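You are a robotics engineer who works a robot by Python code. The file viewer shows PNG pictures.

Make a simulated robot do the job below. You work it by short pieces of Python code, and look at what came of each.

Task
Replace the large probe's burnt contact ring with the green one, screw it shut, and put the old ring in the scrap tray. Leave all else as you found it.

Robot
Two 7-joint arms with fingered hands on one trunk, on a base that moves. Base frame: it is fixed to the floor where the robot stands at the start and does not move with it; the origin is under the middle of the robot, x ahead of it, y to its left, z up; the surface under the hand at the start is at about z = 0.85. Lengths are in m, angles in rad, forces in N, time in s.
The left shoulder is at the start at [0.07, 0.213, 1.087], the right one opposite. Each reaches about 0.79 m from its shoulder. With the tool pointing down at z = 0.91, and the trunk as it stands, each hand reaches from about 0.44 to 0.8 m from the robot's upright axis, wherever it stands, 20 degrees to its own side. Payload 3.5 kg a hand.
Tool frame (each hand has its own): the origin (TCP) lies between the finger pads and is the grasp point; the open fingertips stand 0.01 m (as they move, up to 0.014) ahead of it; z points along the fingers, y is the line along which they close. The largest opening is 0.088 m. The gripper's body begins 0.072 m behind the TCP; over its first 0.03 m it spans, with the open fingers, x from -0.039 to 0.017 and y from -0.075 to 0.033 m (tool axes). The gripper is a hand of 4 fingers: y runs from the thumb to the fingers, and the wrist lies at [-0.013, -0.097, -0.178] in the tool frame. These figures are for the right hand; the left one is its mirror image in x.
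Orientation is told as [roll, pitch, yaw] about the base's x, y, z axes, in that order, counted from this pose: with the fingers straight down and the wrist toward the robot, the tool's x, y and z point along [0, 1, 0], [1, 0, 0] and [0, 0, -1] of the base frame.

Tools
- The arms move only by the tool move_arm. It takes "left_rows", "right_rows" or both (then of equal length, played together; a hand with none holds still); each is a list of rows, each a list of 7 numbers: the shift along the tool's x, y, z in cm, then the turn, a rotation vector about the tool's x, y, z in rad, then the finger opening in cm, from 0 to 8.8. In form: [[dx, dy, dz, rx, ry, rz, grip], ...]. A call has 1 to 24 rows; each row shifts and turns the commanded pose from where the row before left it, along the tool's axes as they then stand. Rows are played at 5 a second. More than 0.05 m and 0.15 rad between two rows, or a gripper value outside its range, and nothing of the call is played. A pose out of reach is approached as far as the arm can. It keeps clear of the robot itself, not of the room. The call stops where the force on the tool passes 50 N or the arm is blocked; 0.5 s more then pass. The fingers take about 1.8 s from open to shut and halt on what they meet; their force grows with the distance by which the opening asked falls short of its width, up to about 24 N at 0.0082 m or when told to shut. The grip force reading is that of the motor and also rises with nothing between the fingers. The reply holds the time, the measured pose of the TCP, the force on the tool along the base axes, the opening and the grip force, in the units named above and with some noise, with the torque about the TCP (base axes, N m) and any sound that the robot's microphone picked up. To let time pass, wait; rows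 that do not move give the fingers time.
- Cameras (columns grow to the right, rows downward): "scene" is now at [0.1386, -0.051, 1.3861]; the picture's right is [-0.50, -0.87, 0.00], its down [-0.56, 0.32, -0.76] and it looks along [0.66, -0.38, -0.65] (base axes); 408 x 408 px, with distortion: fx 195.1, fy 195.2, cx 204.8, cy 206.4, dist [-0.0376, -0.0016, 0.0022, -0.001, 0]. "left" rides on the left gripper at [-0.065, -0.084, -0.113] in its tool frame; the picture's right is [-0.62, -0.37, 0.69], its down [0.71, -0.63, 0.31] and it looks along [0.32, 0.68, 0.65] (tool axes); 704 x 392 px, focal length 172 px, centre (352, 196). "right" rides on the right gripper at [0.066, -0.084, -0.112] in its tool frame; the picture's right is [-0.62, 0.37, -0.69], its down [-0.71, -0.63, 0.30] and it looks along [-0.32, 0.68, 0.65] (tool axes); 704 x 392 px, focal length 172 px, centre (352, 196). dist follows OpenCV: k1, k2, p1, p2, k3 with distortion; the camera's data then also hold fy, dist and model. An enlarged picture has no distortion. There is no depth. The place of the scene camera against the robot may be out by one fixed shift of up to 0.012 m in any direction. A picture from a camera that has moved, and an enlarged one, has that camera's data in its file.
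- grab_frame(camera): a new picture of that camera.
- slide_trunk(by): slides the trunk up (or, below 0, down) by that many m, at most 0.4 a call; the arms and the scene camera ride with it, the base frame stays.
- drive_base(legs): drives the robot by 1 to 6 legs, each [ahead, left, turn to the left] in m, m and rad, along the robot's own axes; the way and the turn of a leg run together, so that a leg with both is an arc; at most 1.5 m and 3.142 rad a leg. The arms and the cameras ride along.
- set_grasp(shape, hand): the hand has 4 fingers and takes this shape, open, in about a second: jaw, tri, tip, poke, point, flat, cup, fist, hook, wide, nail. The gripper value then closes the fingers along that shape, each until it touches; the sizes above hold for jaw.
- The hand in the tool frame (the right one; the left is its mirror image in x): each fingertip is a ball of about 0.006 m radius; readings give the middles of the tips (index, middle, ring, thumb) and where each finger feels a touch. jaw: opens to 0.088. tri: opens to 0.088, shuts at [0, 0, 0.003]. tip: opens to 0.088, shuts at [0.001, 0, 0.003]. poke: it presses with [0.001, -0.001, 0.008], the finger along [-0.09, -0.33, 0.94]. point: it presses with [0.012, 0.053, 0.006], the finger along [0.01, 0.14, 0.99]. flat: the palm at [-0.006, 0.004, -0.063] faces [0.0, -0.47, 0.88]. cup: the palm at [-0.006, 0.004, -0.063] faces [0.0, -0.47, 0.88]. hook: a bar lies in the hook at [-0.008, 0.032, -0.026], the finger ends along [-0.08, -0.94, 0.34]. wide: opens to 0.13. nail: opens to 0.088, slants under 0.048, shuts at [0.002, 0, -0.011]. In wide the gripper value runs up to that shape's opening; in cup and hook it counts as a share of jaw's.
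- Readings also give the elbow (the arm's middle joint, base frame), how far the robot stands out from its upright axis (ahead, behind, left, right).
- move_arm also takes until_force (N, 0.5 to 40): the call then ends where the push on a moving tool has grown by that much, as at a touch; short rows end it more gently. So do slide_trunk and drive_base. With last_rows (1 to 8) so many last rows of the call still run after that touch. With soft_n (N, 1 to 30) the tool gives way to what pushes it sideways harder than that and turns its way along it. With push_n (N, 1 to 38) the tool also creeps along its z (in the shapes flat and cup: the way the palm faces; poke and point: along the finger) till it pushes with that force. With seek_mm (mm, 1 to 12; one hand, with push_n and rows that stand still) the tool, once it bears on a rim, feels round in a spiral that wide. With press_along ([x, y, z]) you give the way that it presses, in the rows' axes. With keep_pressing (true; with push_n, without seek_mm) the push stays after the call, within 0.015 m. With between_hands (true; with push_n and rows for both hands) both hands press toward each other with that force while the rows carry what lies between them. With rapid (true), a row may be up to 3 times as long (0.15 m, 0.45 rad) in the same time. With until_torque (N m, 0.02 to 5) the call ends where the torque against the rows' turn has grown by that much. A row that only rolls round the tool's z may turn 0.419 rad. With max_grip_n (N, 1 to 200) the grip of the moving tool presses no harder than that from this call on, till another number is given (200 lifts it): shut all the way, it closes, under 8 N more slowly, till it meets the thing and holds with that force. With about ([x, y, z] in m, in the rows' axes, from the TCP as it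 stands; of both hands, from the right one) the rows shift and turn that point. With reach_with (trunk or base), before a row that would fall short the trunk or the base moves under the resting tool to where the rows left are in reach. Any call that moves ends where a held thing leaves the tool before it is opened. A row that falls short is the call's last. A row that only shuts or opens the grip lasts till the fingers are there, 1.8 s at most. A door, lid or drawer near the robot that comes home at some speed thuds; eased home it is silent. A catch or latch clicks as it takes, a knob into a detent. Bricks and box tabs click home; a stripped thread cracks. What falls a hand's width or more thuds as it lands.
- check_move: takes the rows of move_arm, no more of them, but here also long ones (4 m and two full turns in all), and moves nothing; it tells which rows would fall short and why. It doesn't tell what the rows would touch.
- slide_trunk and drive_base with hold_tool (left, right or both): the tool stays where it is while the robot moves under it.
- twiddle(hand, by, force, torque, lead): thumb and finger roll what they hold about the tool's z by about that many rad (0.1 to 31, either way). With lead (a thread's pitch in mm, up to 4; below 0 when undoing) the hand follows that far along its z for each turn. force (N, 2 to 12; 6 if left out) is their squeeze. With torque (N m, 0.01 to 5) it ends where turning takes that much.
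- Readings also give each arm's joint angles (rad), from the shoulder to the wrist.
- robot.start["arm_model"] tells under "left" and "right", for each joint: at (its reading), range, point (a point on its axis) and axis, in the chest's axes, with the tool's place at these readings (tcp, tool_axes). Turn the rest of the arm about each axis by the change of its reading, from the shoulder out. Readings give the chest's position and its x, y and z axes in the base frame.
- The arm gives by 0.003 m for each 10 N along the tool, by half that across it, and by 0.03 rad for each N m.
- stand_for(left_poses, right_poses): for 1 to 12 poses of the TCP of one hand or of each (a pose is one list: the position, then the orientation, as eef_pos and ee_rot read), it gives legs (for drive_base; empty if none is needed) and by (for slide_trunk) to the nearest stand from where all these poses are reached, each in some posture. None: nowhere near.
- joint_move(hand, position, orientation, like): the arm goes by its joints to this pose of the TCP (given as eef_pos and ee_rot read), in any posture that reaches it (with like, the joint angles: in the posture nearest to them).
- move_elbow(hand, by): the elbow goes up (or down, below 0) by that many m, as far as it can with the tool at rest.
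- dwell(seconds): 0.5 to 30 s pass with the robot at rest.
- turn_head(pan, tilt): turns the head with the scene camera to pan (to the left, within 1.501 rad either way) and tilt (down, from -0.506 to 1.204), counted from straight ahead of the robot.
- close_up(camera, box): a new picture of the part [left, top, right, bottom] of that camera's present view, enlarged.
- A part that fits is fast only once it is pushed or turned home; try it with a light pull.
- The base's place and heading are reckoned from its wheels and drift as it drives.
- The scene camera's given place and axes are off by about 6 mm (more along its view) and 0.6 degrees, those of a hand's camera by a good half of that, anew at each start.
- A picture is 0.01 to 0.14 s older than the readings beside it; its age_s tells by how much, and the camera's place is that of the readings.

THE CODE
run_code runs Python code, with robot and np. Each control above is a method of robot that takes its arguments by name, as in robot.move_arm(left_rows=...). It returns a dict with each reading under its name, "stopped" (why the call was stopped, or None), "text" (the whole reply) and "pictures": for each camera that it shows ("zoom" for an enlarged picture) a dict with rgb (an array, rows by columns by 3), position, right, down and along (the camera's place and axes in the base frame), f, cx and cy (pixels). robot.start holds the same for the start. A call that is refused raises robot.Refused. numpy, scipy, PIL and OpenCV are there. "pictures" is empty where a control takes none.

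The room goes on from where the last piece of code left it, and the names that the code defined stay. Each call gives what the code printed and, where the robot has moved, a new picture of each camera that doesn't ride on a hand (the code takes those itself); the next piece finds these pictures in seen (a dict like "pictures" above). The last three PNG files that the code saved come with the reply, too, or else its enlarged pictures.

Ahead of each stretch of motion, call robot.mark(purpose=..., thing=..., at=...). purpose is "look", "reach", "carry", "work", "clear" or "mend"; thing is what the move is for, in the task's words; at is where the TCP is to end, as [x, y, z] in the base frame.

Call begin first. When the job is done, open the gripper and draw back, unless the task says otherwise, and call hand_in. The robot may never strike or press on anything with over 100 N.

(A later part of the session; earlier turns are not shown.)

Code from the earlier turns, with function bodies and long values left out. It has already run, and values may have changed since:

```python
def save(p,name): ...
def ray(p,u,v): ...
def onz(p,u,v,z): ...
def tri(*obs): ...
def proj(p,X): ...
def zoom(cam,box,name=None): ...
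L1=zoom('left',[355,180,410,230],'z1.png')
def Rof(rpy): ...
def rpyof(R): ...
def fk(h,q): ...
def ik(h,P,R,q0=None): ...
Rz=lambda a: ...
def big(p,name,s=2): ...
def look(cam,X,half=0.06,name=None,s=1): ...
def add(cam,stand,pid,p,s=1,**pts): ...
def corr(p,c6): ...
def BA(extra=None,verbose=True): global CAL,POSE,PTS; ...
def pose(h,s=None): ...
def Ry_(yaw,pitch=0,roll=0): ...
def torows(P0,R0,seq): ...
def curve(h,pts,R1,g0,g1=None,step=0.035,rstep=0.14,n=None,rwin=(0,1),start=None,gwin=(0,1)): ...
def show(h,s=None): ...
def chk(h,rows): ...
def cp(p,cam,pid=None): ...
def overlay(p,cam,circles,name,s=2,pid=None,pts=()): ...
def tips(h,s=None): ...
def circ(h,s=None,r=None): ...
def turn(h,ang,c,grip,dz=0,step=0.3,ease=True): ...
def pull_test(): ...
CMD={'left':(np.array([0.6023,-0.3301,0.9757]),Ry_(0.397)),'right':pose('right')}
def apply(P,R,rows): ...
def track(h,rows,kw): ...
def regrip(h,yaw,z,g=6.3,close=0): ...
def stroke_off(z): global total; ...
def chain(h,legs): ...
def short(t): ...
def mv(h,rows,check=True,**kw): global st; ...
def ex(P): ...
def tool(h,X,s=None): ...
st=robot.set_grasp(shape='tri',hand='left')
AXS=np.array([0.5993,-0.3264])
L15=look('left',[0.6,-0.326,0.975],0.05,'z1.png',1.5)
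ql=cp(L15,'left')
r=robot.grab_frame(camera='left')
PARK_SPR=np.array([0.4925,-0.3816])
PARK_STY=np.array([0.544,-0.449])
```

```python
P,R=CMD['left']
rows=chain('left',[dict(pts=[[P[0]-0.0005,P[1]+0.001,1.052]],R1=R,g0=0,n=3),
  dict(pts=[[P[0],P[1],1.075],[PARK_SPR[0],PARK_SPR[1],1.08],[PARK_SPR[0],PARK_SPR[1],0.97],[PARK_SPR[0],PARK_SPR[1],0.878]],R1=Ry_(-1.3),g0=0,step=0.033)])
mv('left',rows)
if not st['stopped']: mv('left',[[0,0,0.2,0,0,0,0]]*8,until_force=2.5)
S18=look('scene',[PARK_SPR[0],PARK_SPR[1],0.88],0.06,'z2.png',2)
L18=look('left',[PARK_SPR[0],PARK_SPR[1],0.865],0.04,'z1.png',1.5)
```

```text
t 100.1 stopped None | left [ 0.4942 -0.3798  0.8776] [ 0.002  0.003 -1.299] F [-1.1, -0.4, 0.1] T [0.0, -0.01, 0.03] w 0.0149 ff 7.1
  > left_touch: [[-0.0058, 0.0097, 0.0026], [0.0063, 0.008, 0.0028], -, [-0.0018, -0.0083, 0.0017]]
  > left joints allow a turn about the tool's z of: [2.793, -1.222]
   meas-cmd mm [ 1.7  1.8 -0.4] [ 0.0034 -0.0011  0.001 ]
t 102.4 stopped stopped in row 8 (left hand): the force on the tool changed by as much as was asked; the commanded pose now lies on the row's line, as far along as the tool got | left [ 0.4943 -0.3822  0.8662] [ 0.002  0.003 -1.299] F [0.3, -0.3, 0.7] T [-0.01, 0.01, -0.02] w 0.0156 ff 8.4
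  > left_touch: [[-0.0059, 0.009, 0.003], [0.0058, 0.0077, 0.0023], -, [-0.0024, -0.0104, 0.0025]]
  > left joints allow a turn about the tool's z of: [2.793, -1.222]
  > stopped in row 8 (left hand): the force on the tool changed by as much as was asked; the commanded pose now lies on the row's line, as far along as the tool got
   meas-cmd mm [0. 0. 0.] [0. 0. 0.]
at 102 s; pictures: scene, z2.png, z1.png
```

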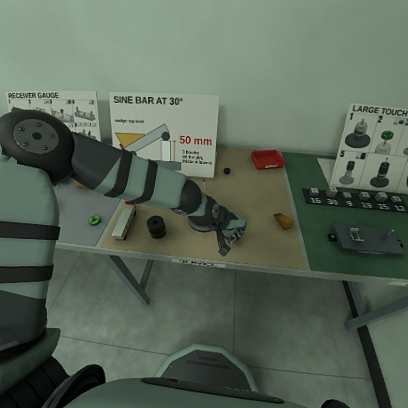

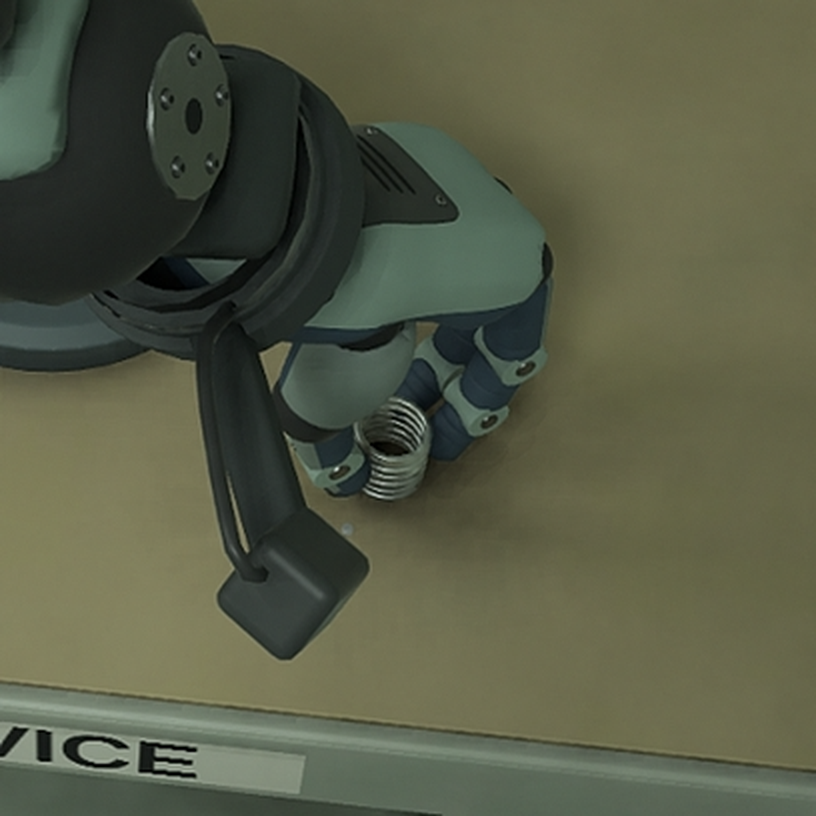

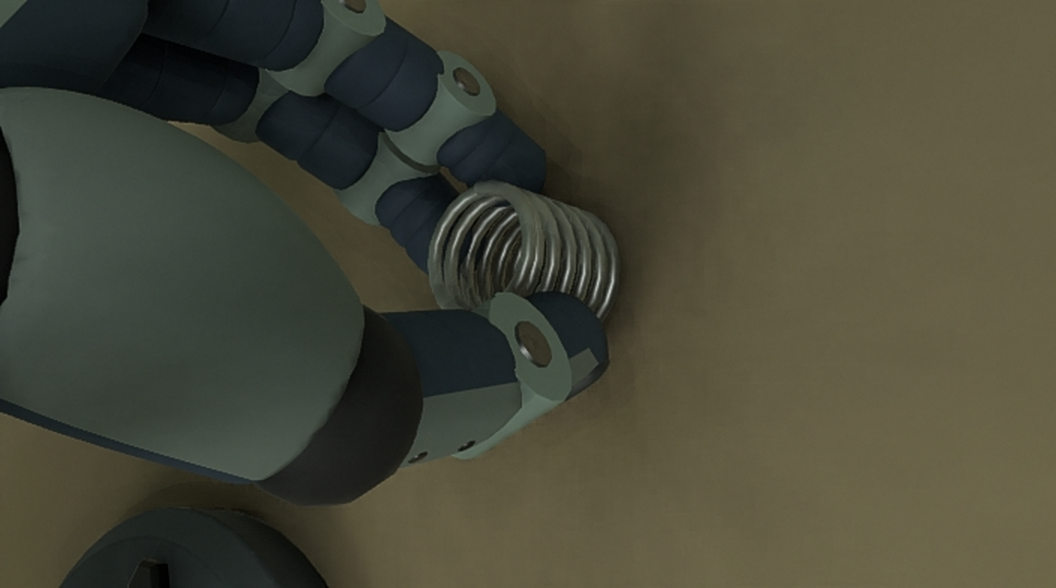

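```python
spr_park=(np.array(st['left_eef_pos']),st['left_ee_rot'])
robot.mark(purpose='clear',thing='spring',at=[PARK_SPR[0],PARK_SPR[1],0.92])
mv('left',[[0,0,0,0,0,0,3.4],[0,0,-1.0,0,0,0,3.4],[0,0,-2.0,0,0,0,3.4]])
robot.mark(purpose='reach',thing='stylus hub',at=[0.5995,-0.3264,0.9645])
P,R=CMD['left']
rows=chain('left',[dict(pts=[[P[0],P[1],1.0],[P[0]+0.01,P[1]+0.005,1.09],[AXS[0],AXS[1],1.085],[AXS[0],AXS[1],1.04]],R1=Ry_(-1.3),g0=3.4,step=0.035),
   dict(pts=[[AXS[0],AXS[1],0.972]],R1=Ry_(-1.3),g0=3.4,g1=2.8,step=0.022)])
mv('left',rows)
print(st['left_fingertips'],tool('left',[0.5994,-0.3266,0.961]))
S19=look('scene',[0.55,-0.355,0.93],0.11,'z2.png',2)
L19=look('left',[0.6,-0.326,0.97],0.04,'z1.png',1.5)
```

```text
t 104.4 stopped None | left [ 0.4942 -0.3821  0.8949] [ 0.002  0.001 -1.299] F [-0.4, -0.4, 0.0] T [-0.01, -0.02, -0.01] w 0.0344 ff 0.0
  > left joints allow a turn about the tool's z of: [2.618, -1.222]
   meas-cmd mm [-0.0664  0.2028 -1.2998] [-0.0019 -0.0005 -0.    ]
t 107.7 stopped None | left [ 0.5999 -0.3266  0.9698] [ 0.    -0.004 -1.3  ] F [-0.3, 0.7, -0.1] T [0.02, 0.02, 0.05] w 0.0278 ff 0.1
  > left joints allow a turn about the tool's z of: [1.92, -1.745]
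   meas-cmd mm [ 0.6 -0.2 -2.2] [-0.0039 -0.0011  0.    ]
[[-0.0066, 0.0202, 0.0031], [0.007, 0.0205, 0.0039], [0.0206, -0.0061, -0.0464], [0.0005, -0.0203, 0.0023]] [-0.0005 -0.0002  0.0088]
at 108 s; pictures: scene, z2.png, z1.png
```

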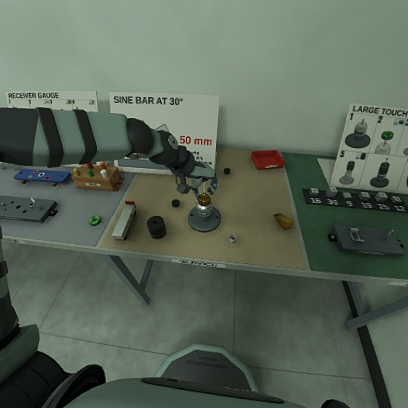

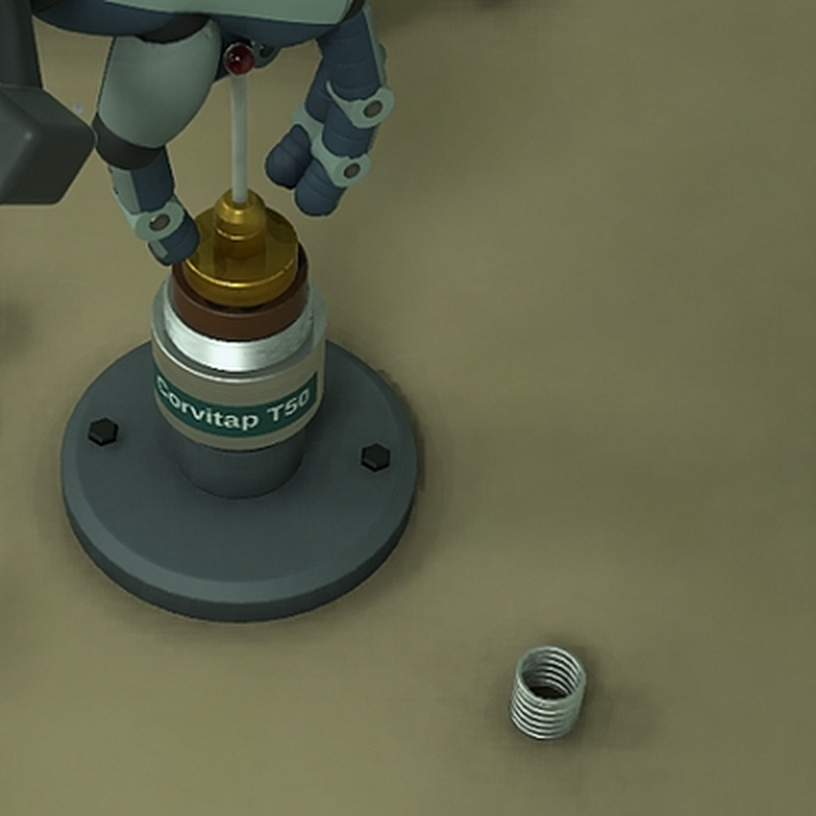

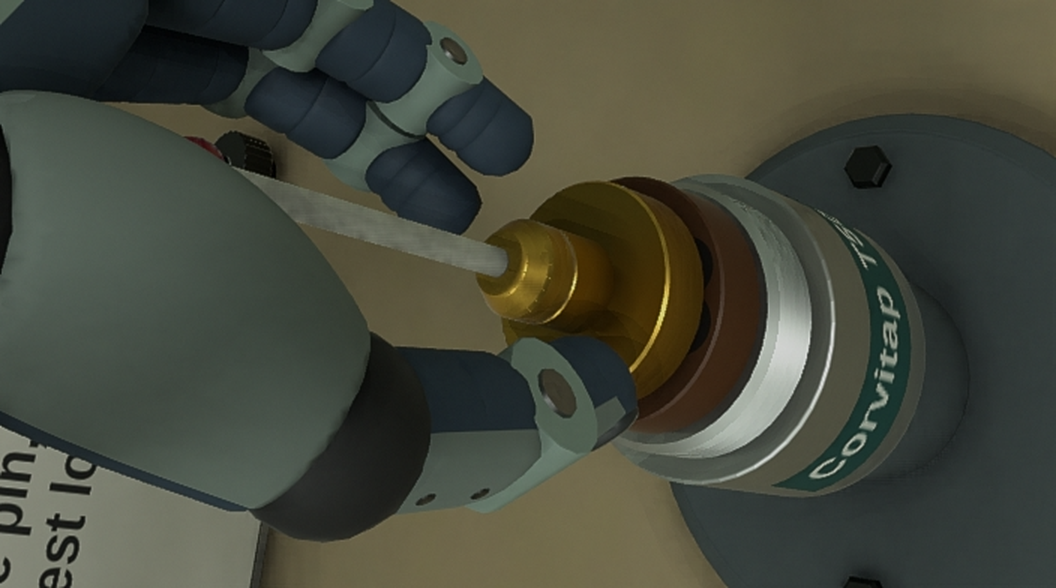

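```python
mv('left',[[0,0,0.2,0,0,0,2.4]]*3,until_force=2.5)
print(st['left_fingertips'])
mv('left',[[0,0,0,0,0,0,0]]*3,max_grip_n=16)
print(st['left_fingertips'],tool('left',[0.5994,-0.3266,0.961]))
S20=look('scene',[0.6,-0.326,0.98],0.05,'z2.png',2)
L20=look('left',[0.6,-0.326,0.97],0.04,'z1.png',1.5);st20=st
```

```text
t 108.7 stopped None | left [ 0.5996 -0.3262  0.9658] [-0.002 -0.004 -1.3  ] F [0.6, 0.7, 0.0] T [-0.03, -0.01, -0.01] w 0.0242 ff 0.0
  > left joints allow a turn about the tool's z of: [1.92, -1.92]
   meas-cmd mm [ 0.3  0.2 -0.2] [-0.0044  0.0009 -0.    ]
[[-0.0065, 0.018, 0.0027], [0.0065, 0.0177, 0.0043], [0.0206, -0.0061, -0.0464], [0.0002, -0.0175, 0.002]]
t 110.8 stopped None | left [ 0.5996 -0.3263  0.9658] [ 0.    -0.004 -1.3  ] F [-0.7, -0.2, 0.3] T [0.01, 0.03, 0.0] w 0.0073 ff 11.0
  > left_mean force: [0.07, 0.15, 0.06]
  > left_touch: [[-0.0045, 0.0051, 0.0029], [0.005, 0.0033, 0.0037], -, [-0.0011, -0.0081, 0.0028]]
  > right_mean force: [0.1, 0.08, -0.04]
  > left joints allow a turn about the tool's z of: [1.92, -1.92]
   meas-cmd mm [ 0.3  0.1 -0.2] [-0.0039 -0.0011  0.    ]
[[-0.007, 0.0078, 0.0028], [0.0077, 0.0072, 0.0023], [0.0209, -0.0051, -0.0533], [-0.0006, -0.0109, 0.0018]] [-0.0003  0.0002  0.0048]
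at 111 s; pictures: scene, z2.png, z1.png
```

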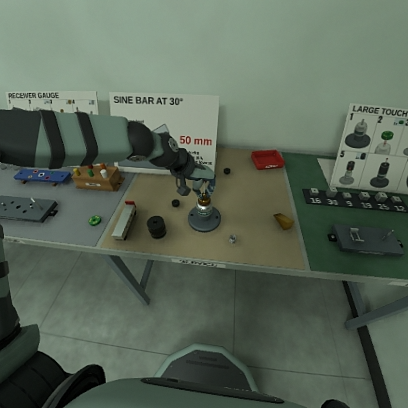

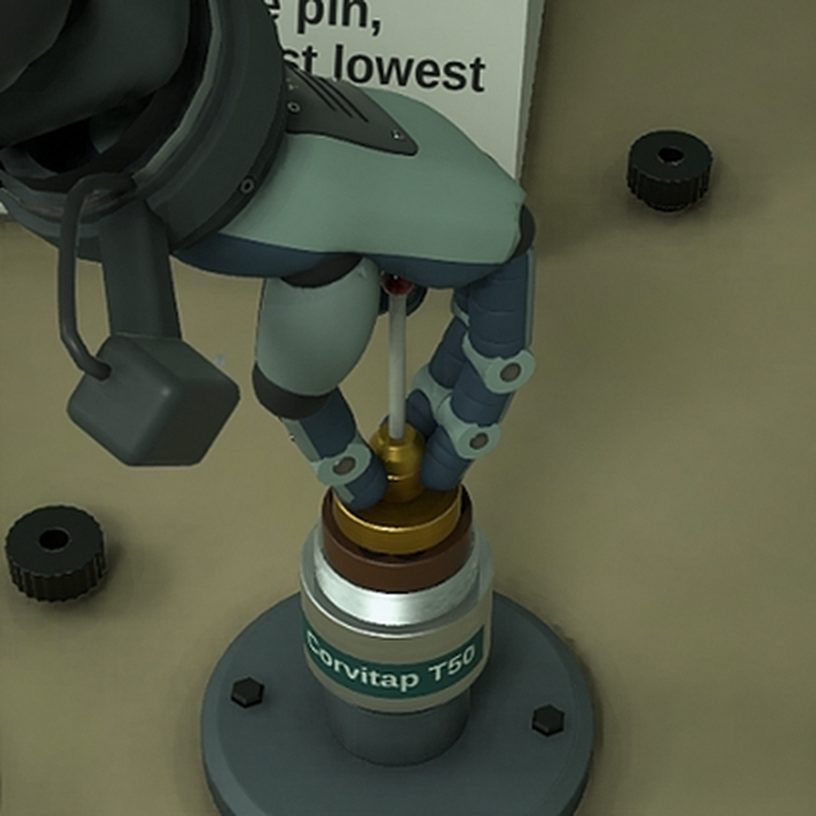

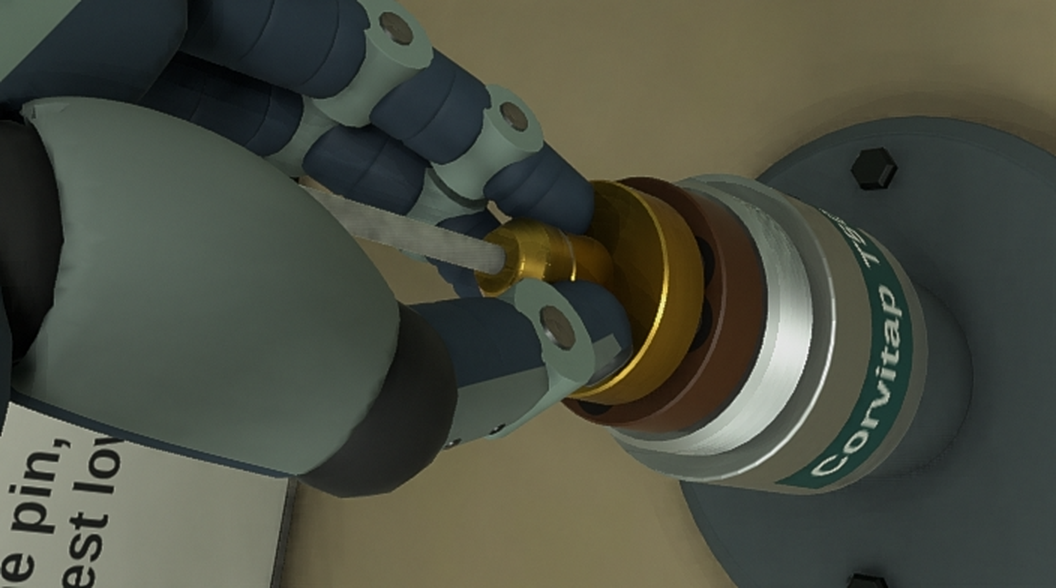

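```python
robot.mark(purpose='carry',thing='stylus hub',at=[PARK_STY[0],PARK_STY[1],0.871])
sty_grip=(np.array(st['left_eef_pos']),st['left_ee_rot'])
mv('left',[[0,0,-0.3,0,0,0,0]]+[[0,0,-0.6,0,0,0,0]]*6,until_force=6)
S21=look('scene',[0.6,-0.326,0.98],0.05,'z2.png',2)
L21=look('left',[0.6,-0.326,0.985],0.05,'z1.png',1.5);st21=st
```

```text
t 113.0 stopped None | left [ 0.6003 -0.3257  1.0029] [ 0.    -0.004 -1.3  ] F [-0.2, 0.5, 0.1] T [0.01, -0.01, 0.0] w 0.0073 ff 13.4
  > left_touch: [[-0.0057, 0.0051, 0.0031], [0.004, 0.005, 0.0048], -, [-0.0011, -0.0084, 0.0022]]
  > left joints allow a turn about the tool's z of: [1.745, -1.745]
   meas-cmd mm [ 1.   0.7 -2.1] [-0.0039 -0.0011  0.    ]
at 113 s; pictures: scene, z2.png, z1.png
```

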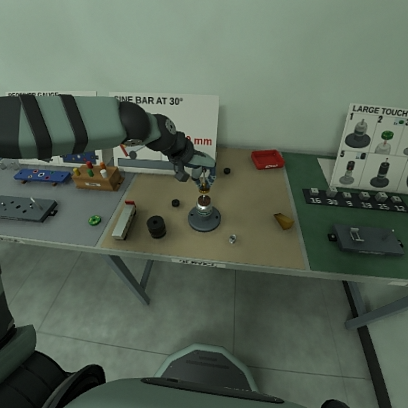

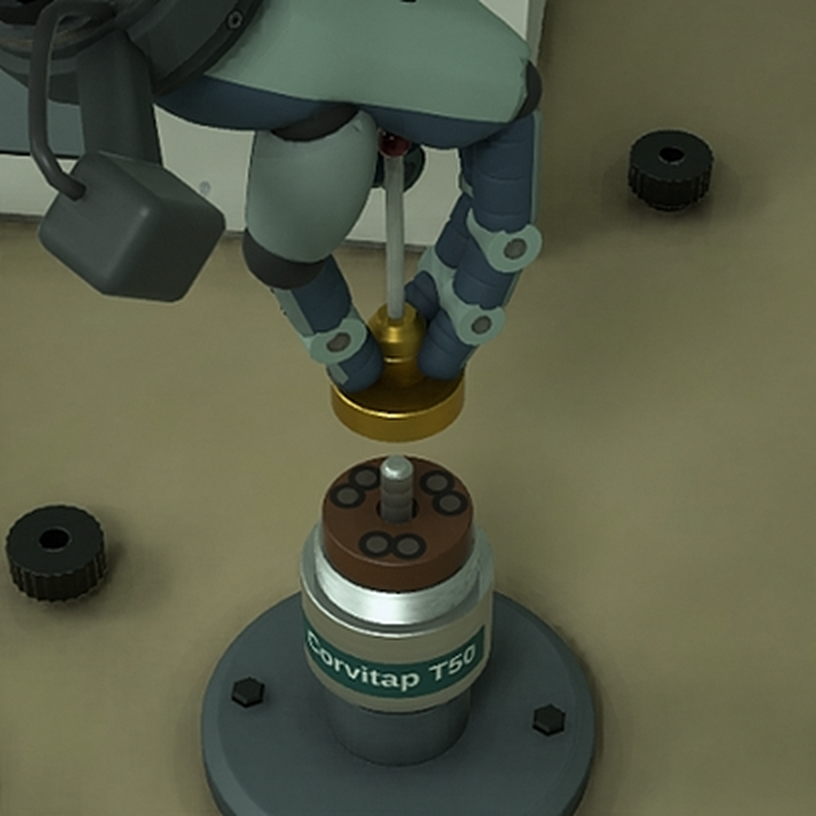

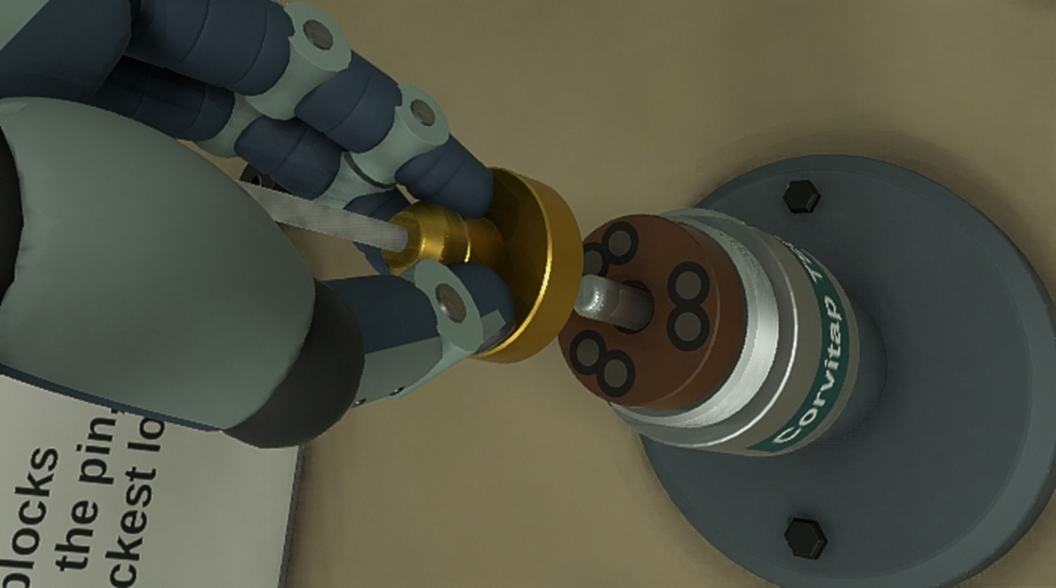

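```python
P,R=CMD['left']
rows=chain('left',[dict(pts=[[P[0]-0.01,P[1]-0.02,1.02],[PARK_STY[0],PARK_STY[1],1.02],[PARK_STY[0],PARK_STY[1],0.95],[PARK_STY[0],PARK_STY[1],0.881]],R1=Ry_(-1.3),g0=0,step=0.03)])
mv('left',rows)
if not st['stopped']: mv('left',[[0,0,0.2,0,0,0,0]]*9,until_force=2.5)
S22=look('scene',[PARK_STY[0],PARK_STY[1],0.89],0.06,'z2.png',2)
L22=look('left',[PARK_STY[0],PARK_STY[1],0.87],0.04,'z1.png',1.5)
```

```text
t 115.2 stopped None | left [ 0.5427 -0.4485  0.8792] [ 0.    -0.004 -1.3  ] F [0.1, 0.3, -0.9] T [0.01, 0.0, 0.01] w 0.0083 ff 13.5
  > left_touch: [[-0.0046, 0.0049, 0.0031], [0.0033, 0.0049, 0.0039], -, [-0.0014, -0.0069, 0.0023]]
  > left joints allow a turn about the tool's z of: [1.396, -1.047]
   meas-cmd mm [-1.3  0.5 -1.8] [-0.0039 -0.0011  0.    ]
t 117.3 stopped stopped in row 8 (left hand): the force on the tool changed by as much as was asked; the commanded pose now lies on the row's line, as far along as the tool got | left [ 0.5442 -0.449   0.8687] [-0.001 -0.008 -1.301] F [0.5, 0.0, 0.9] T [0.01, -0.03, 0.03] w 0.0064 ff 16.0
  > left_touch: [[-0.0056, 0.0059, 0.0032], [0.0035, 0.0057, 0.0062], -, [-0.0025, -0.0083, 0.0031]]
  > left joints allow a turn about the tool's z of: [1.396, -1.047]
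  > stopped in row 8 (left hand): the force on the tool changed by as much as was asked; the commanded pose now lies on the row's line, as far along as the tool got
   meas-cmd mm [0. 0. 0.] [0. 0. 0.]
at 117 s; pictures: scene, z2.png, z1.png
```

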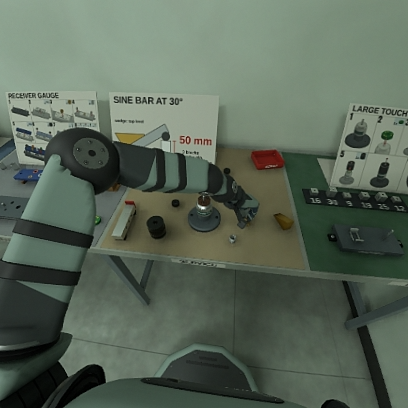

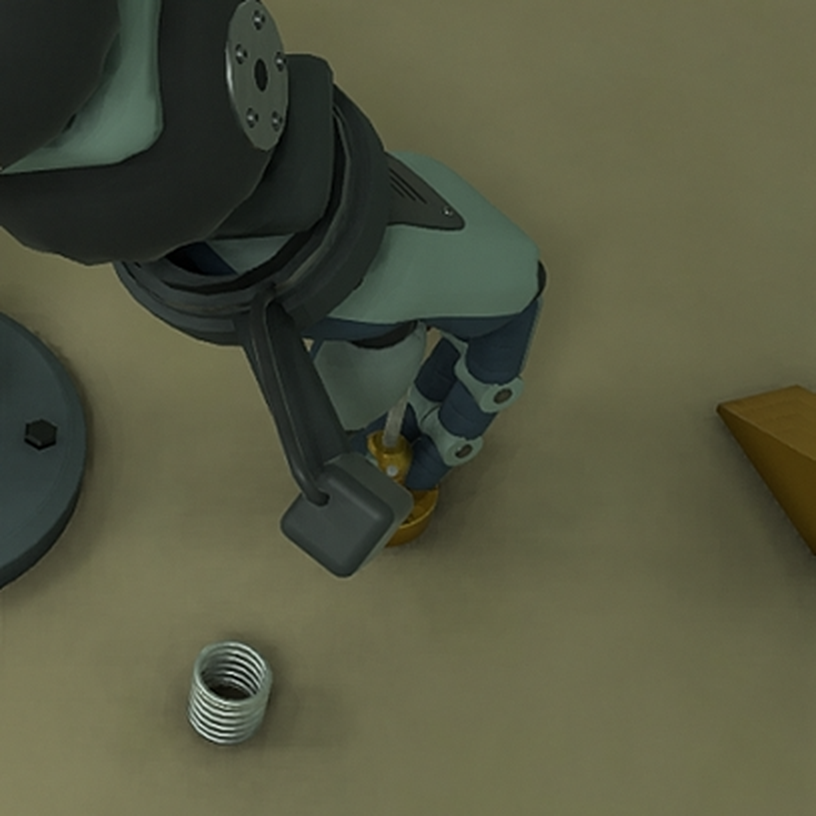

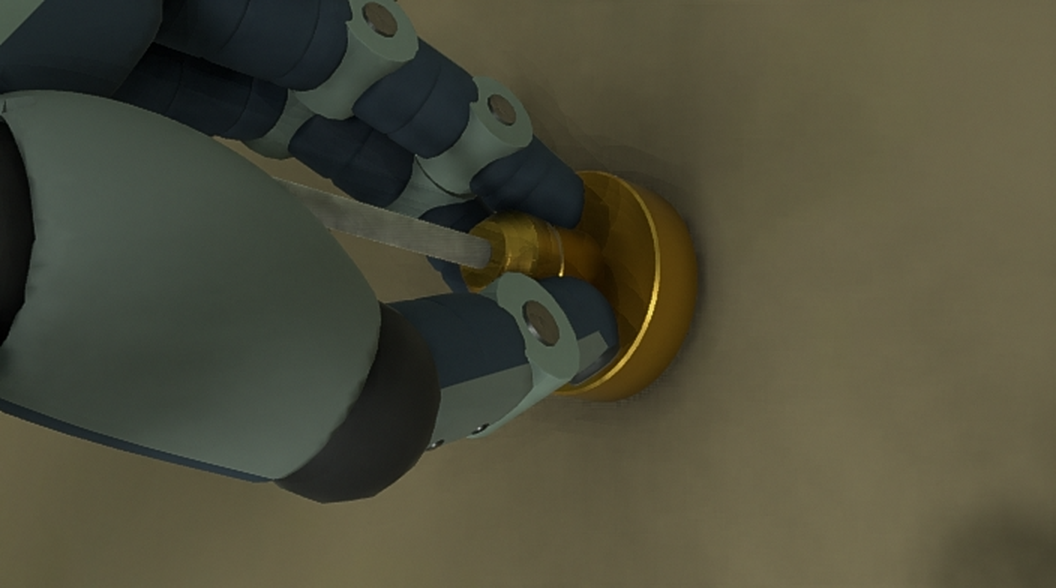

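```python
sty_park=(np.array(st['left_eef_pos']),st['left_ee_rot'])
# pad directions of old and new ring
qs=cp(S21,'scene','s12');c=onz(qs,397.5/2,508/2,0.945)
old=[np.arctan2(*(onz(qs,u/2,v/2,0.945)-c)[1::-1]) for u,v in[(377,544),(408,546),(346,496),(365,477),(437,482),(449,503)]]
ql=cp(L1,'left','l0');c2=onz(ql,338,224,0.86)
new=[np.arctan2(*(onz(ql,u,v,0.86)-c2)[1::-1]) for u,v in[(332.5,190),(350,188),(367,230),(356,249),(314,250),(307,232)]]
m3=lambda a:np.angle(np.exp(3j*np.array(a)).sum())/3
print(c,np.degrees(m3(old)),c2,np.degrees(m3(new)))
dyaw=(m3(old)-m3(new))%(2*np.pi/3);print('turn needed',dyaw,dyaw-2*np.pi/3)
robot.mark(purpose='clear',thing='stylus hub',at=[PARK_STY[0],PARK_STY[1],0.955])
mv('left',[[0,0,0,0,0,0,3.0],[0,0,-1.2,0,0,0,3.4],[0,0,-3.5,0,0,0,3.8],[0,0,-3.8,0,0,0,4.0]])
S23=look('scene',[PARK_STY[0],PARK_STY[1],0.90],0.08,'z2.png',2)
L23=look('left',[PARK_STY[0],PARK_STY[1],0.89],0.05,'z1.png',1.5);st23=st
```

```text
[ 0.5988 -0.3265  0.945 ] 37.09992869435807 [0.6986 0.0301 0.86  ] -43.30953737586875
turn needed 1.403409932696124 -0.6909851696970712
t 119.6 stopped None | left [ 0.5439 -0.4484  0.9532] [-0.001 -0.005 -1.3  ] F [0.0, 0.6, 0.8] T [-0.02, 0.01, 0.01] w 0.0388 ff 0.0
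  > left joints allow a turn about the tool's z of: [1.396, -1.047]
   meas-cmd mm [-0.2007 -0.078  -0.4972] [0.0029 0.0008 0.001 ]
at 120 s; pictures: scene, z2.png, z1.png
```

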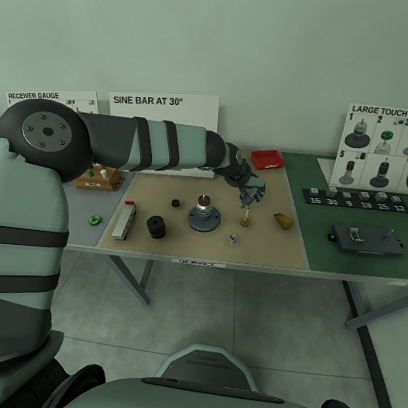

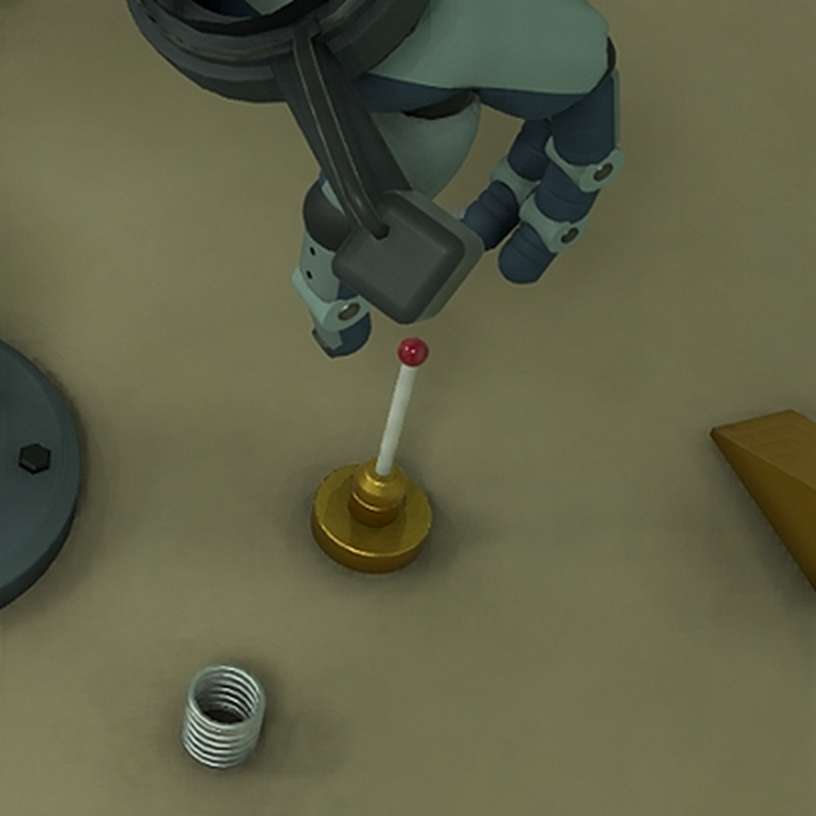

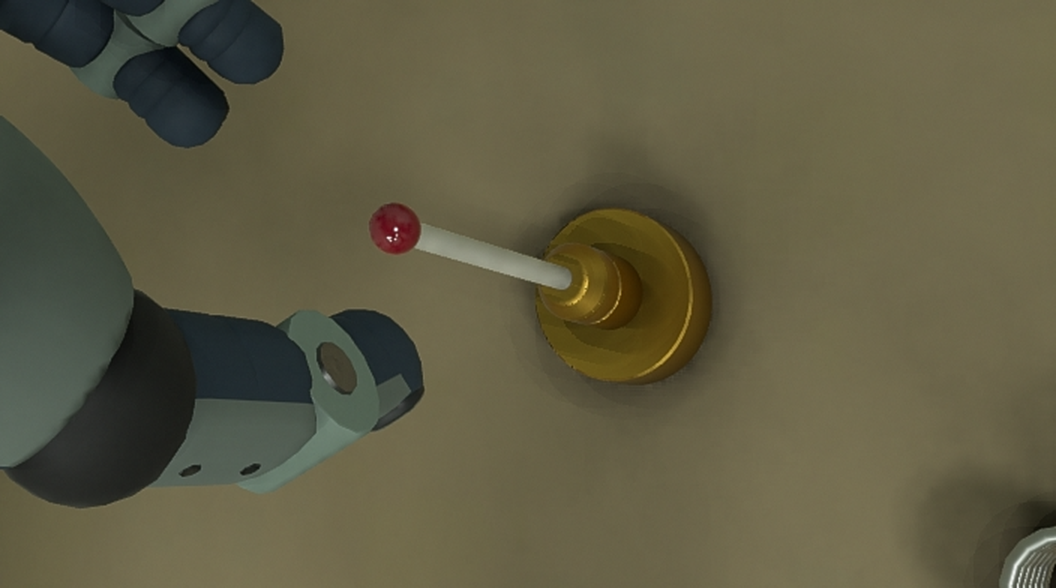

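```python
add('left',1,'l23',L23,1.5,ball2=(395,228),boss2=(566,279))
add('scene',1,'s23',S23,2,ball2=(412.5,352),boss2=(383,470))
def mv2(lr,rr,**kw):
    global st
    t=robot.check_move(left_rows=lr,right_rows=rr)['text']
    if short(t): print(t);raise RuntimeError('would fall short; not moved')
    st=robot.move_arm(left_rows=lr,right_rows=rr,**kw)
    for h,r in(('left',lr),('right',rr)):
        show(h);track(h,r,kw)
    if short(st['text']):
        CMD['left']=pose('left');CMD['right']=pose('right');raise RuntimeError('fell short')
GR=np.array([0.6982,0.0251])
robot.mark(purpose='reach',thing='green contact ring (left hand) and burnt contact ring (right hand)',at=[GR[0],GR[1],0.859])
st=robot.set_grasp(shape='tri',hand='right')
CMD['right']=pose('right')
N=20
lr=curve('left',[[0.545,-0.445,1.04],[0.58,-0.28,1.06],[0.69,0.01,1.06],[GR[0],GR[1],0.98],[GR[0],GR[1],0.905]],Ry_(-0.55),4.0,5.6,start=CMD['left'],n=N)
rr=[[0,0,0,0,0,0,8.8]]*4+curve('right',[[0.42,-0.52,1.14],[0.598,-0.33,1.12],[0.5994,-0.3264,0.995]],Ry_(0.15),8.8,5.6,start=CMD['right'],n=N-4)
a,b=CMD['left'],CMD['right']
for x,y in zip(lr,rr):
    a=apply(*a,[x]);b=apply(*b,[y]);print(a[0],b[0],round(np.linalg.norm(a[0]-b[0]),3),round(np.linalg.norm(x[:3]),1),round(np.linalg.norm(y[:3]),1))
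print(robot.check_move(left_rows=lr,right_rows=rr)['text'])
```

```text
[ 0.5448 -0.4453  0.9694] [ 0.2574 -0.6874  1.1383] 0.412 1.6 0.0
[ 0.5494 -0.4265  0.9947] [ 0.2574 -0.6874  1.1383] 0.417 3.2 0.0
[ 0.5565 -0.3997  1.0108] [ 0.2574 -0.6874  1.1383] 0.434 3.2 0.0
[ 0.5647 -0.3704  1.0214] [ 0.2574 -0.6874  1.1383] 0.457 3.2 0.0
[ 0.5735 -0.3403  1.0287] [ 0.2706 -0.6738  1.1384] 0.464 3.2 1.9
[ 0.5826 -0.3099  1.0337] [ 0.2969 -0.6466  1.1382] 0.454 3.2 3.8
[ 0.5921 -0.2793  1.0369] [ 0.3232 -0.6193  1.1376] 0.445 3.2 3.8
[ 0.6018 -0.2486  1.0386] [ 0.3495 -0.592   1.1364] 0.437 3.2 3.8
[ 0.6117 -0.218   1.039 ] [ 0.3756 -0.5646  1.1345] 0.43 3.2 3.8
[ 0.6218 -0.1874  1.038 ] [ 0.4017 -0.5373  1.1318] 0.424 3.2 3.8
[ 0.6321 -0.157   1.0356] [ 0.4277 -0.51    1.1282] 0.418 3.2 3.8
[ 0.6424 -0.1268  1.0317] [ 0.4536 -0.4827  1.1233] 0.413 3.2 3.8
[ 0.6528 -0.0969  1.0259] [ 0.4793 -0.4556  1.117 ] 0.409 3.2 3.8
[ 0.6633 -0.0675  1.0178] [ 0.5047 -0.4287  1.1087] 0.405 3.2 3.8
[ 0.6736 -0.0391  1.0066] [ 0.5295 -0.4023  1.0978] 0.401 3.2 3.8
[ 0.6833 -0.0128  0.991 ] [ 0.5534 -0.3768  1.0831] 0.397 3.2 3.8
[0.6917 0.009  0.969 ] [ 0.5751 -0.3534  1.0629] 0.392 3.2 3.8
[0.6968 0.0218 0.9401] [ 0.592  -0.335   1.0346] 0.384 3.2 3.8
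[0.6981 0.0249 0.9163] [ 0.5986 -0.3275  1.0082] 0.378 2.4 2.8
[0.6982 0.0251 0.905 ] [ 0.5994 -0.3264  0.995 ] 0.376 1.1 1.3
right hand would fall short: row 9, 10, 11, 12, 13, 14, 15, 16, 17 (row 9: the arm would meet the robot's body; short by 0.036 m and 0.035 rad; the last pose is in reach with the trunk moved by -0.2 m; with reach_with the robot looks for a place from which the rows are in reach)
left fingertips at the last pose, as now bent (base frame): [[0.718, 0.005, 0.902], [0.725, 0.017, 0.902], [0.706, 0.046, 0.952], [0.677, 0.038, 0.903]]
right fingertips at the last pose, as now bent (base frame): [[0.647, -0.312, 0.993], [0.65, -0.325, 0.992], [0.597, -0.348, 1.04], [0.55, -0.333, 0.994]]
at 121 s; pictures: scene
```

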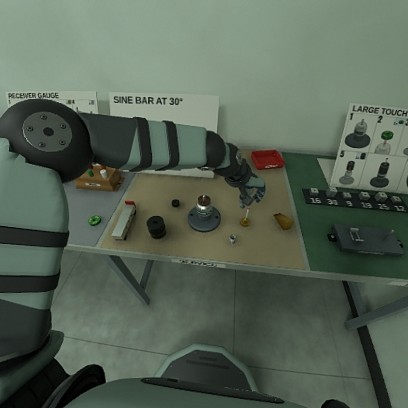

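```python
for name,pts,yaw,rw,dl in [('a',[[0.40,-0.60,1.06],[0.598,-0.36,1.06],[0.5994,-0.3264,0.995]],0.15,(0,1),4),
                     ('b',[[0.40,-0.60,1.06],[0.598,-0.36,1.06],[0.5994,-0.3264,0.995]],0.45,(0,0.7),4),
                     ('c',[[0.45,-0.65,1.04],[0.598,-0.38,1.05],[0.5994,-0.3264,0.995]],0.45,(0,0.7),4),
                     ('d',[[0.45,-0.65,1.04],[0.598,-0.38,1.05],[0.5994,-0.3264,0.995]],0.45,(0,0.7),7)]:
    rr=[[0,0,0,0,0,0,8.8]]*dl+curve('right',pts,Ry_(yaw),8.8,5.6,start=CMD['right'],n=N-dl,rwin=rw)
    print(name,np.linalg.norm(np.array(rr)[:,:3],axis=1).max(),robot.check_move(left_rows=lr,right_rows=rr)['text'].split('\n')[0])
```

```text
a 3.611995291191064 every row is in reach
b 3.6119952911910636 every row is in reach
c 3.706573185438874 every row is in reach
d 4.664906332239837 every row is in reach
at 121 s; pictures: scene
```

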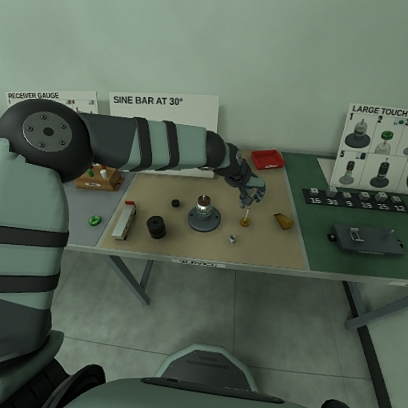

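```python
rr=[[0,0,0,0,0,0,8.8]]*4+curve('right',[[0.40,-0.60,1.06],[0.598,-0.36,1.06],[0.5994,-0.3264,0.995]],Ry_(0.4),8.8,5.6,start=CMD['right'],n=N-4,rwin=(0,0.8))
mv2(lr,rr)
L24=look('left',[GR[0],GR[1],0.86],0.05,'z0.png',1.5)
R24=look('right',[0.6,-0.326,0.93],0.075,'z1.png',1.5)
S24=look('scene',[0.6,-0.326,0.95],0.09,'z2.png',2)
S24g=look('scene',[GR[0],GR[1],0.87],0.06);st24=st
```

```text
t 125.8 stopped None | left [0.7003 0.0241 0.9035] [-0.005 -0.002 -0.552] F [0.9, 1.0, 0.6] T [0.01, 0.02, 0.01] w 0.0536 ff 0.0
  > left joints allow a turn about the tool's z of: [3.665, -4.712]
  > right joints allow a turn about the tool's z of: [0.349, -1.222]
   meas-cmd mm [ 2.1 -1.  -1.5] [-0.0053  0.0009 -0.002 ]
t 125.8 stopped None | right [ 0.5998 -0.3266  0.994 ] [0.003 0.002 0.397] F [-0.8, 0.6, -0.6] T [0.05, 0.0, -0.01] w 0.0574 ff 0.2
  > left joints allow a turn about the tool's z of: [3.665, -4.712]
  > right joints allow a turn about the tool's z of: [0.349, -1.222]
   meas-cmd mm [ 0.4 -0.2 -1. ] [ 0.002  0.003 -0.003]
at 126 s; pictures: scene, z0.png, z1.png, z2.png
```

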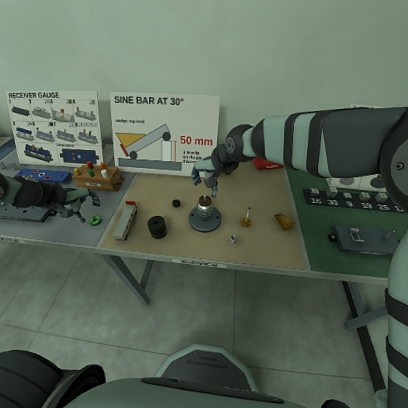

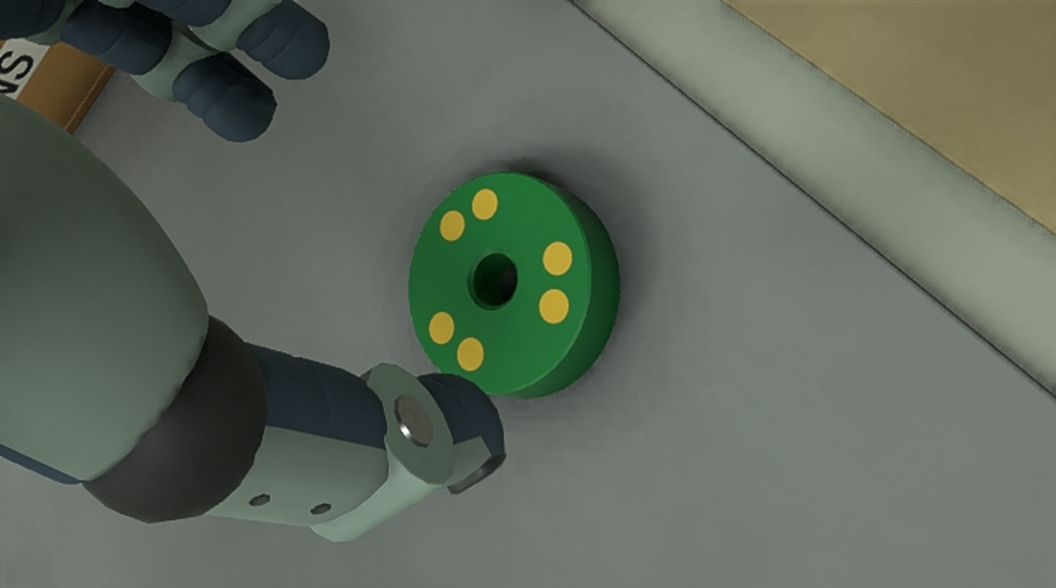

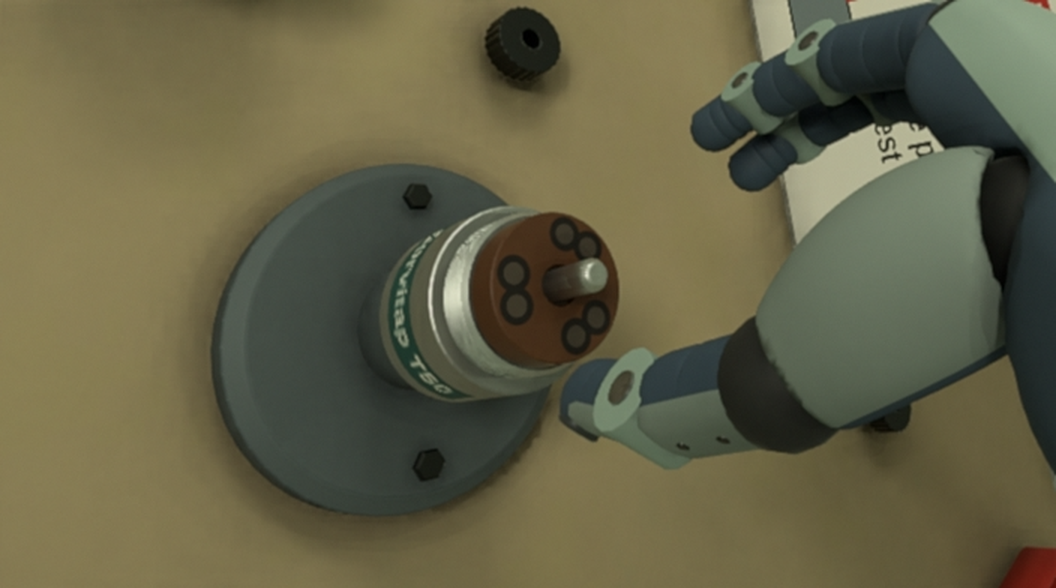

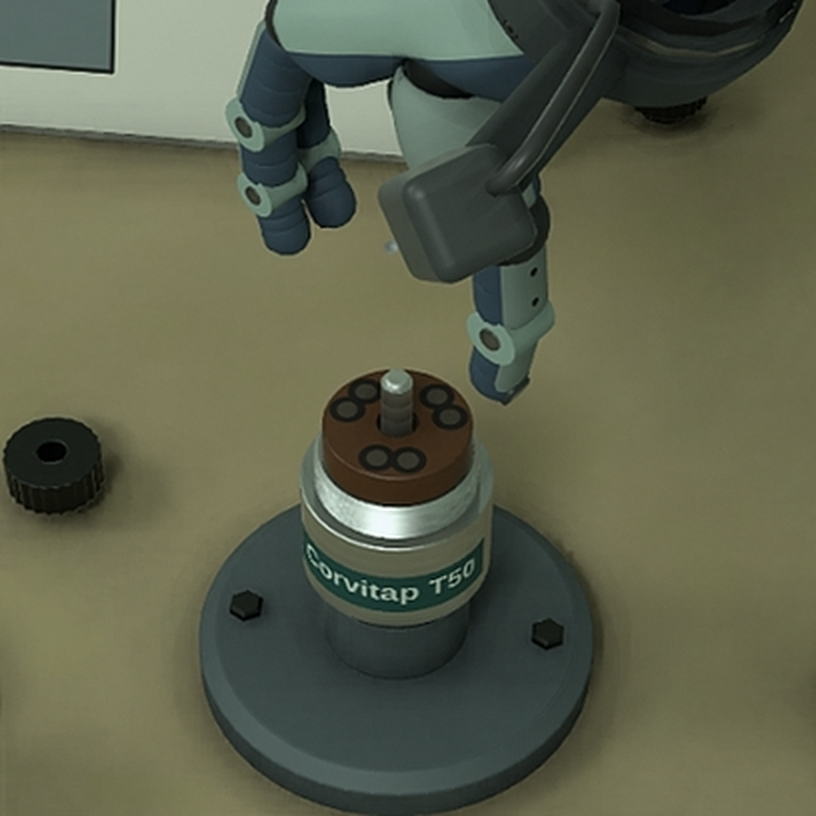

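```python
add('left',1,'l24',L24,1.5,ring=(493,281),pa=(452.5,226),pb=(470.5,354),pc=(557,258.5))
add('right',1,'r24',R24,1.5,boltL=(417,196),boltR=(430,464),nut1=(531,38),post=(598,273),o1=(513,272),o2=(517,305),o3=(564,233),o4=(576,336))
add('scene',1,'s24',S24,2,boltL=(246,603),boltR=(547,632),nut1=(52,451),post=(397,377),o1=(377,457),o2=(407,460),o3=(346,409),o4=(449,416))
add('left',1,'l21',L21,1.5,boltL=(805,537),boltR=(800,196),o1=(688,327),o2=(688,284),o3=(615,373),o4=(619,243))
BA(ex)
print('right: post in tool',tool('right',PTS['post']),' left: ring in tool',tool('left',PTS['ring']))
c=np.r_[PTS['post'][:2],PTS['o1'][2]]
overlay(S24,'scene',[(c,0.019),(c-[0,0,0.011],0.019)],'z2.png',2,'s24',tips('right'))
overlay(R24,'right',[(c,0.019),(c-[0,0,0.011],0.019)],'z1.png',1.5,'r24',tips('right'))
c=PTS['ring']
overlay(L24,'left',[(c,0.019),(c-[0,0,0.011],0.019)],'z0.png',1.5,'l24',tips('left'))
```

```text
cost 25.752210632922942 drift [ 0.0004 -0.0009  0.0073]
scene [ 0.002  -0.0015 -0.0011  0.0046  0.0024  0.0012] [0.0022 0.0021 0.0017 0.0013 0.0019 0.0017]
left [-0.0013 -0.0015  0.0048  0.005   0.0027 -0.001 ] [0.0016 0.0018 0.0015 0.0015 0.0007 0.0014]
right [ 0.0003 -0.0003  0.0008  0.0009 -0.0002 -0.0069] [0.0023 0.0021 0.0016 0.0015 0.001  0.0016]
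ball [ 0.5994 -0.3266  1.0187] [0.0003 0.0003 0.0021]
ball2 [ 0.5329 -0.4432  0.9356] [0.0105 0.0083 0.0165]
boltL [ 0.6164 -0.2883  0.8653] [0.0003 0.0003 0.0022]
boltR [ 0.5819 -0.3644  0.8653] [0.0003 0.0003 0.0022]
boss [ 0.5996 -0.3266  0.9688] [0.0013 0.0008 0.0029]
boss2 [ 0.5356 -0.4454  0.884 ] [0.0039 0.0031 0.0081]
captop [ 0.5992 -0.3263  0.9783] [0.0003 0.0003 0.0022]
nut1 [ 0.687  -0.249   0.8676] [0.0007 0.0004 0.0023]
nut2 [ 0.7982 -0.4878  0.8675] [0.0012 0.0009 0.0024]
o1 [ 0.5891 -0.3179  0.9442] [0.0011 0.0006 0.0028]
o2 [ 0.5858 -0.3251  0.9446] [0.0011 0.0007 0.0028]
o3 [ 0.607  -0.3158  0.9444] [0.0015 0.0007 0.003 ]
o4 [ 0.5968 -0.3397  0.9442] [0.0013 0.0008 0.0029]
pa [0.7119 0.0201 0.8586] [0.001  0.0006 0.0023]
pb [0.6993 0.0394 0.8586] [0.001  0.0006 0.0023]
pc [0.689  0.0189 0.8586] [0.0009 0.0005 0.0023]
post [ 0.6002 -0.3268  0.9591] [0.0036 0.0012 0.0051]
ring [0.6997 0.0263 0.8586] [0.0009 0.0006 0.0023]
sb1 [ 0.5985 -0.039   0.8837] [0.0007 0.0006 0.0023]
sb2 [ 0.5874 -0.0663  0.884 ] [0.0008 0.0008 0.0023]
shc [ 0.7833 -0.4245  0.8528] [0.0019 0.001  0.0027]
t1 [ 0.7781 -0.6214  0.8806] [0.005  0.0026 0.0046]
t2 [ 0.7649 -0.7386  0.8763] [0.0056 0.0042 0.0053]
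t3 [ 0.8551 -0.752   0.8768] [0.0072 0.0047 0.0056]
t4 [ 0.873  -0.6369  0.878 ] [0.0064 0.003  0.005 ]
right: post in tool [-0.0004  0.0003  0.0349]  left: ring in tool [ 0.0017 -0.0017  0.0449]
at 126 s; pictures: z2.png, z1.png, z0.png
```

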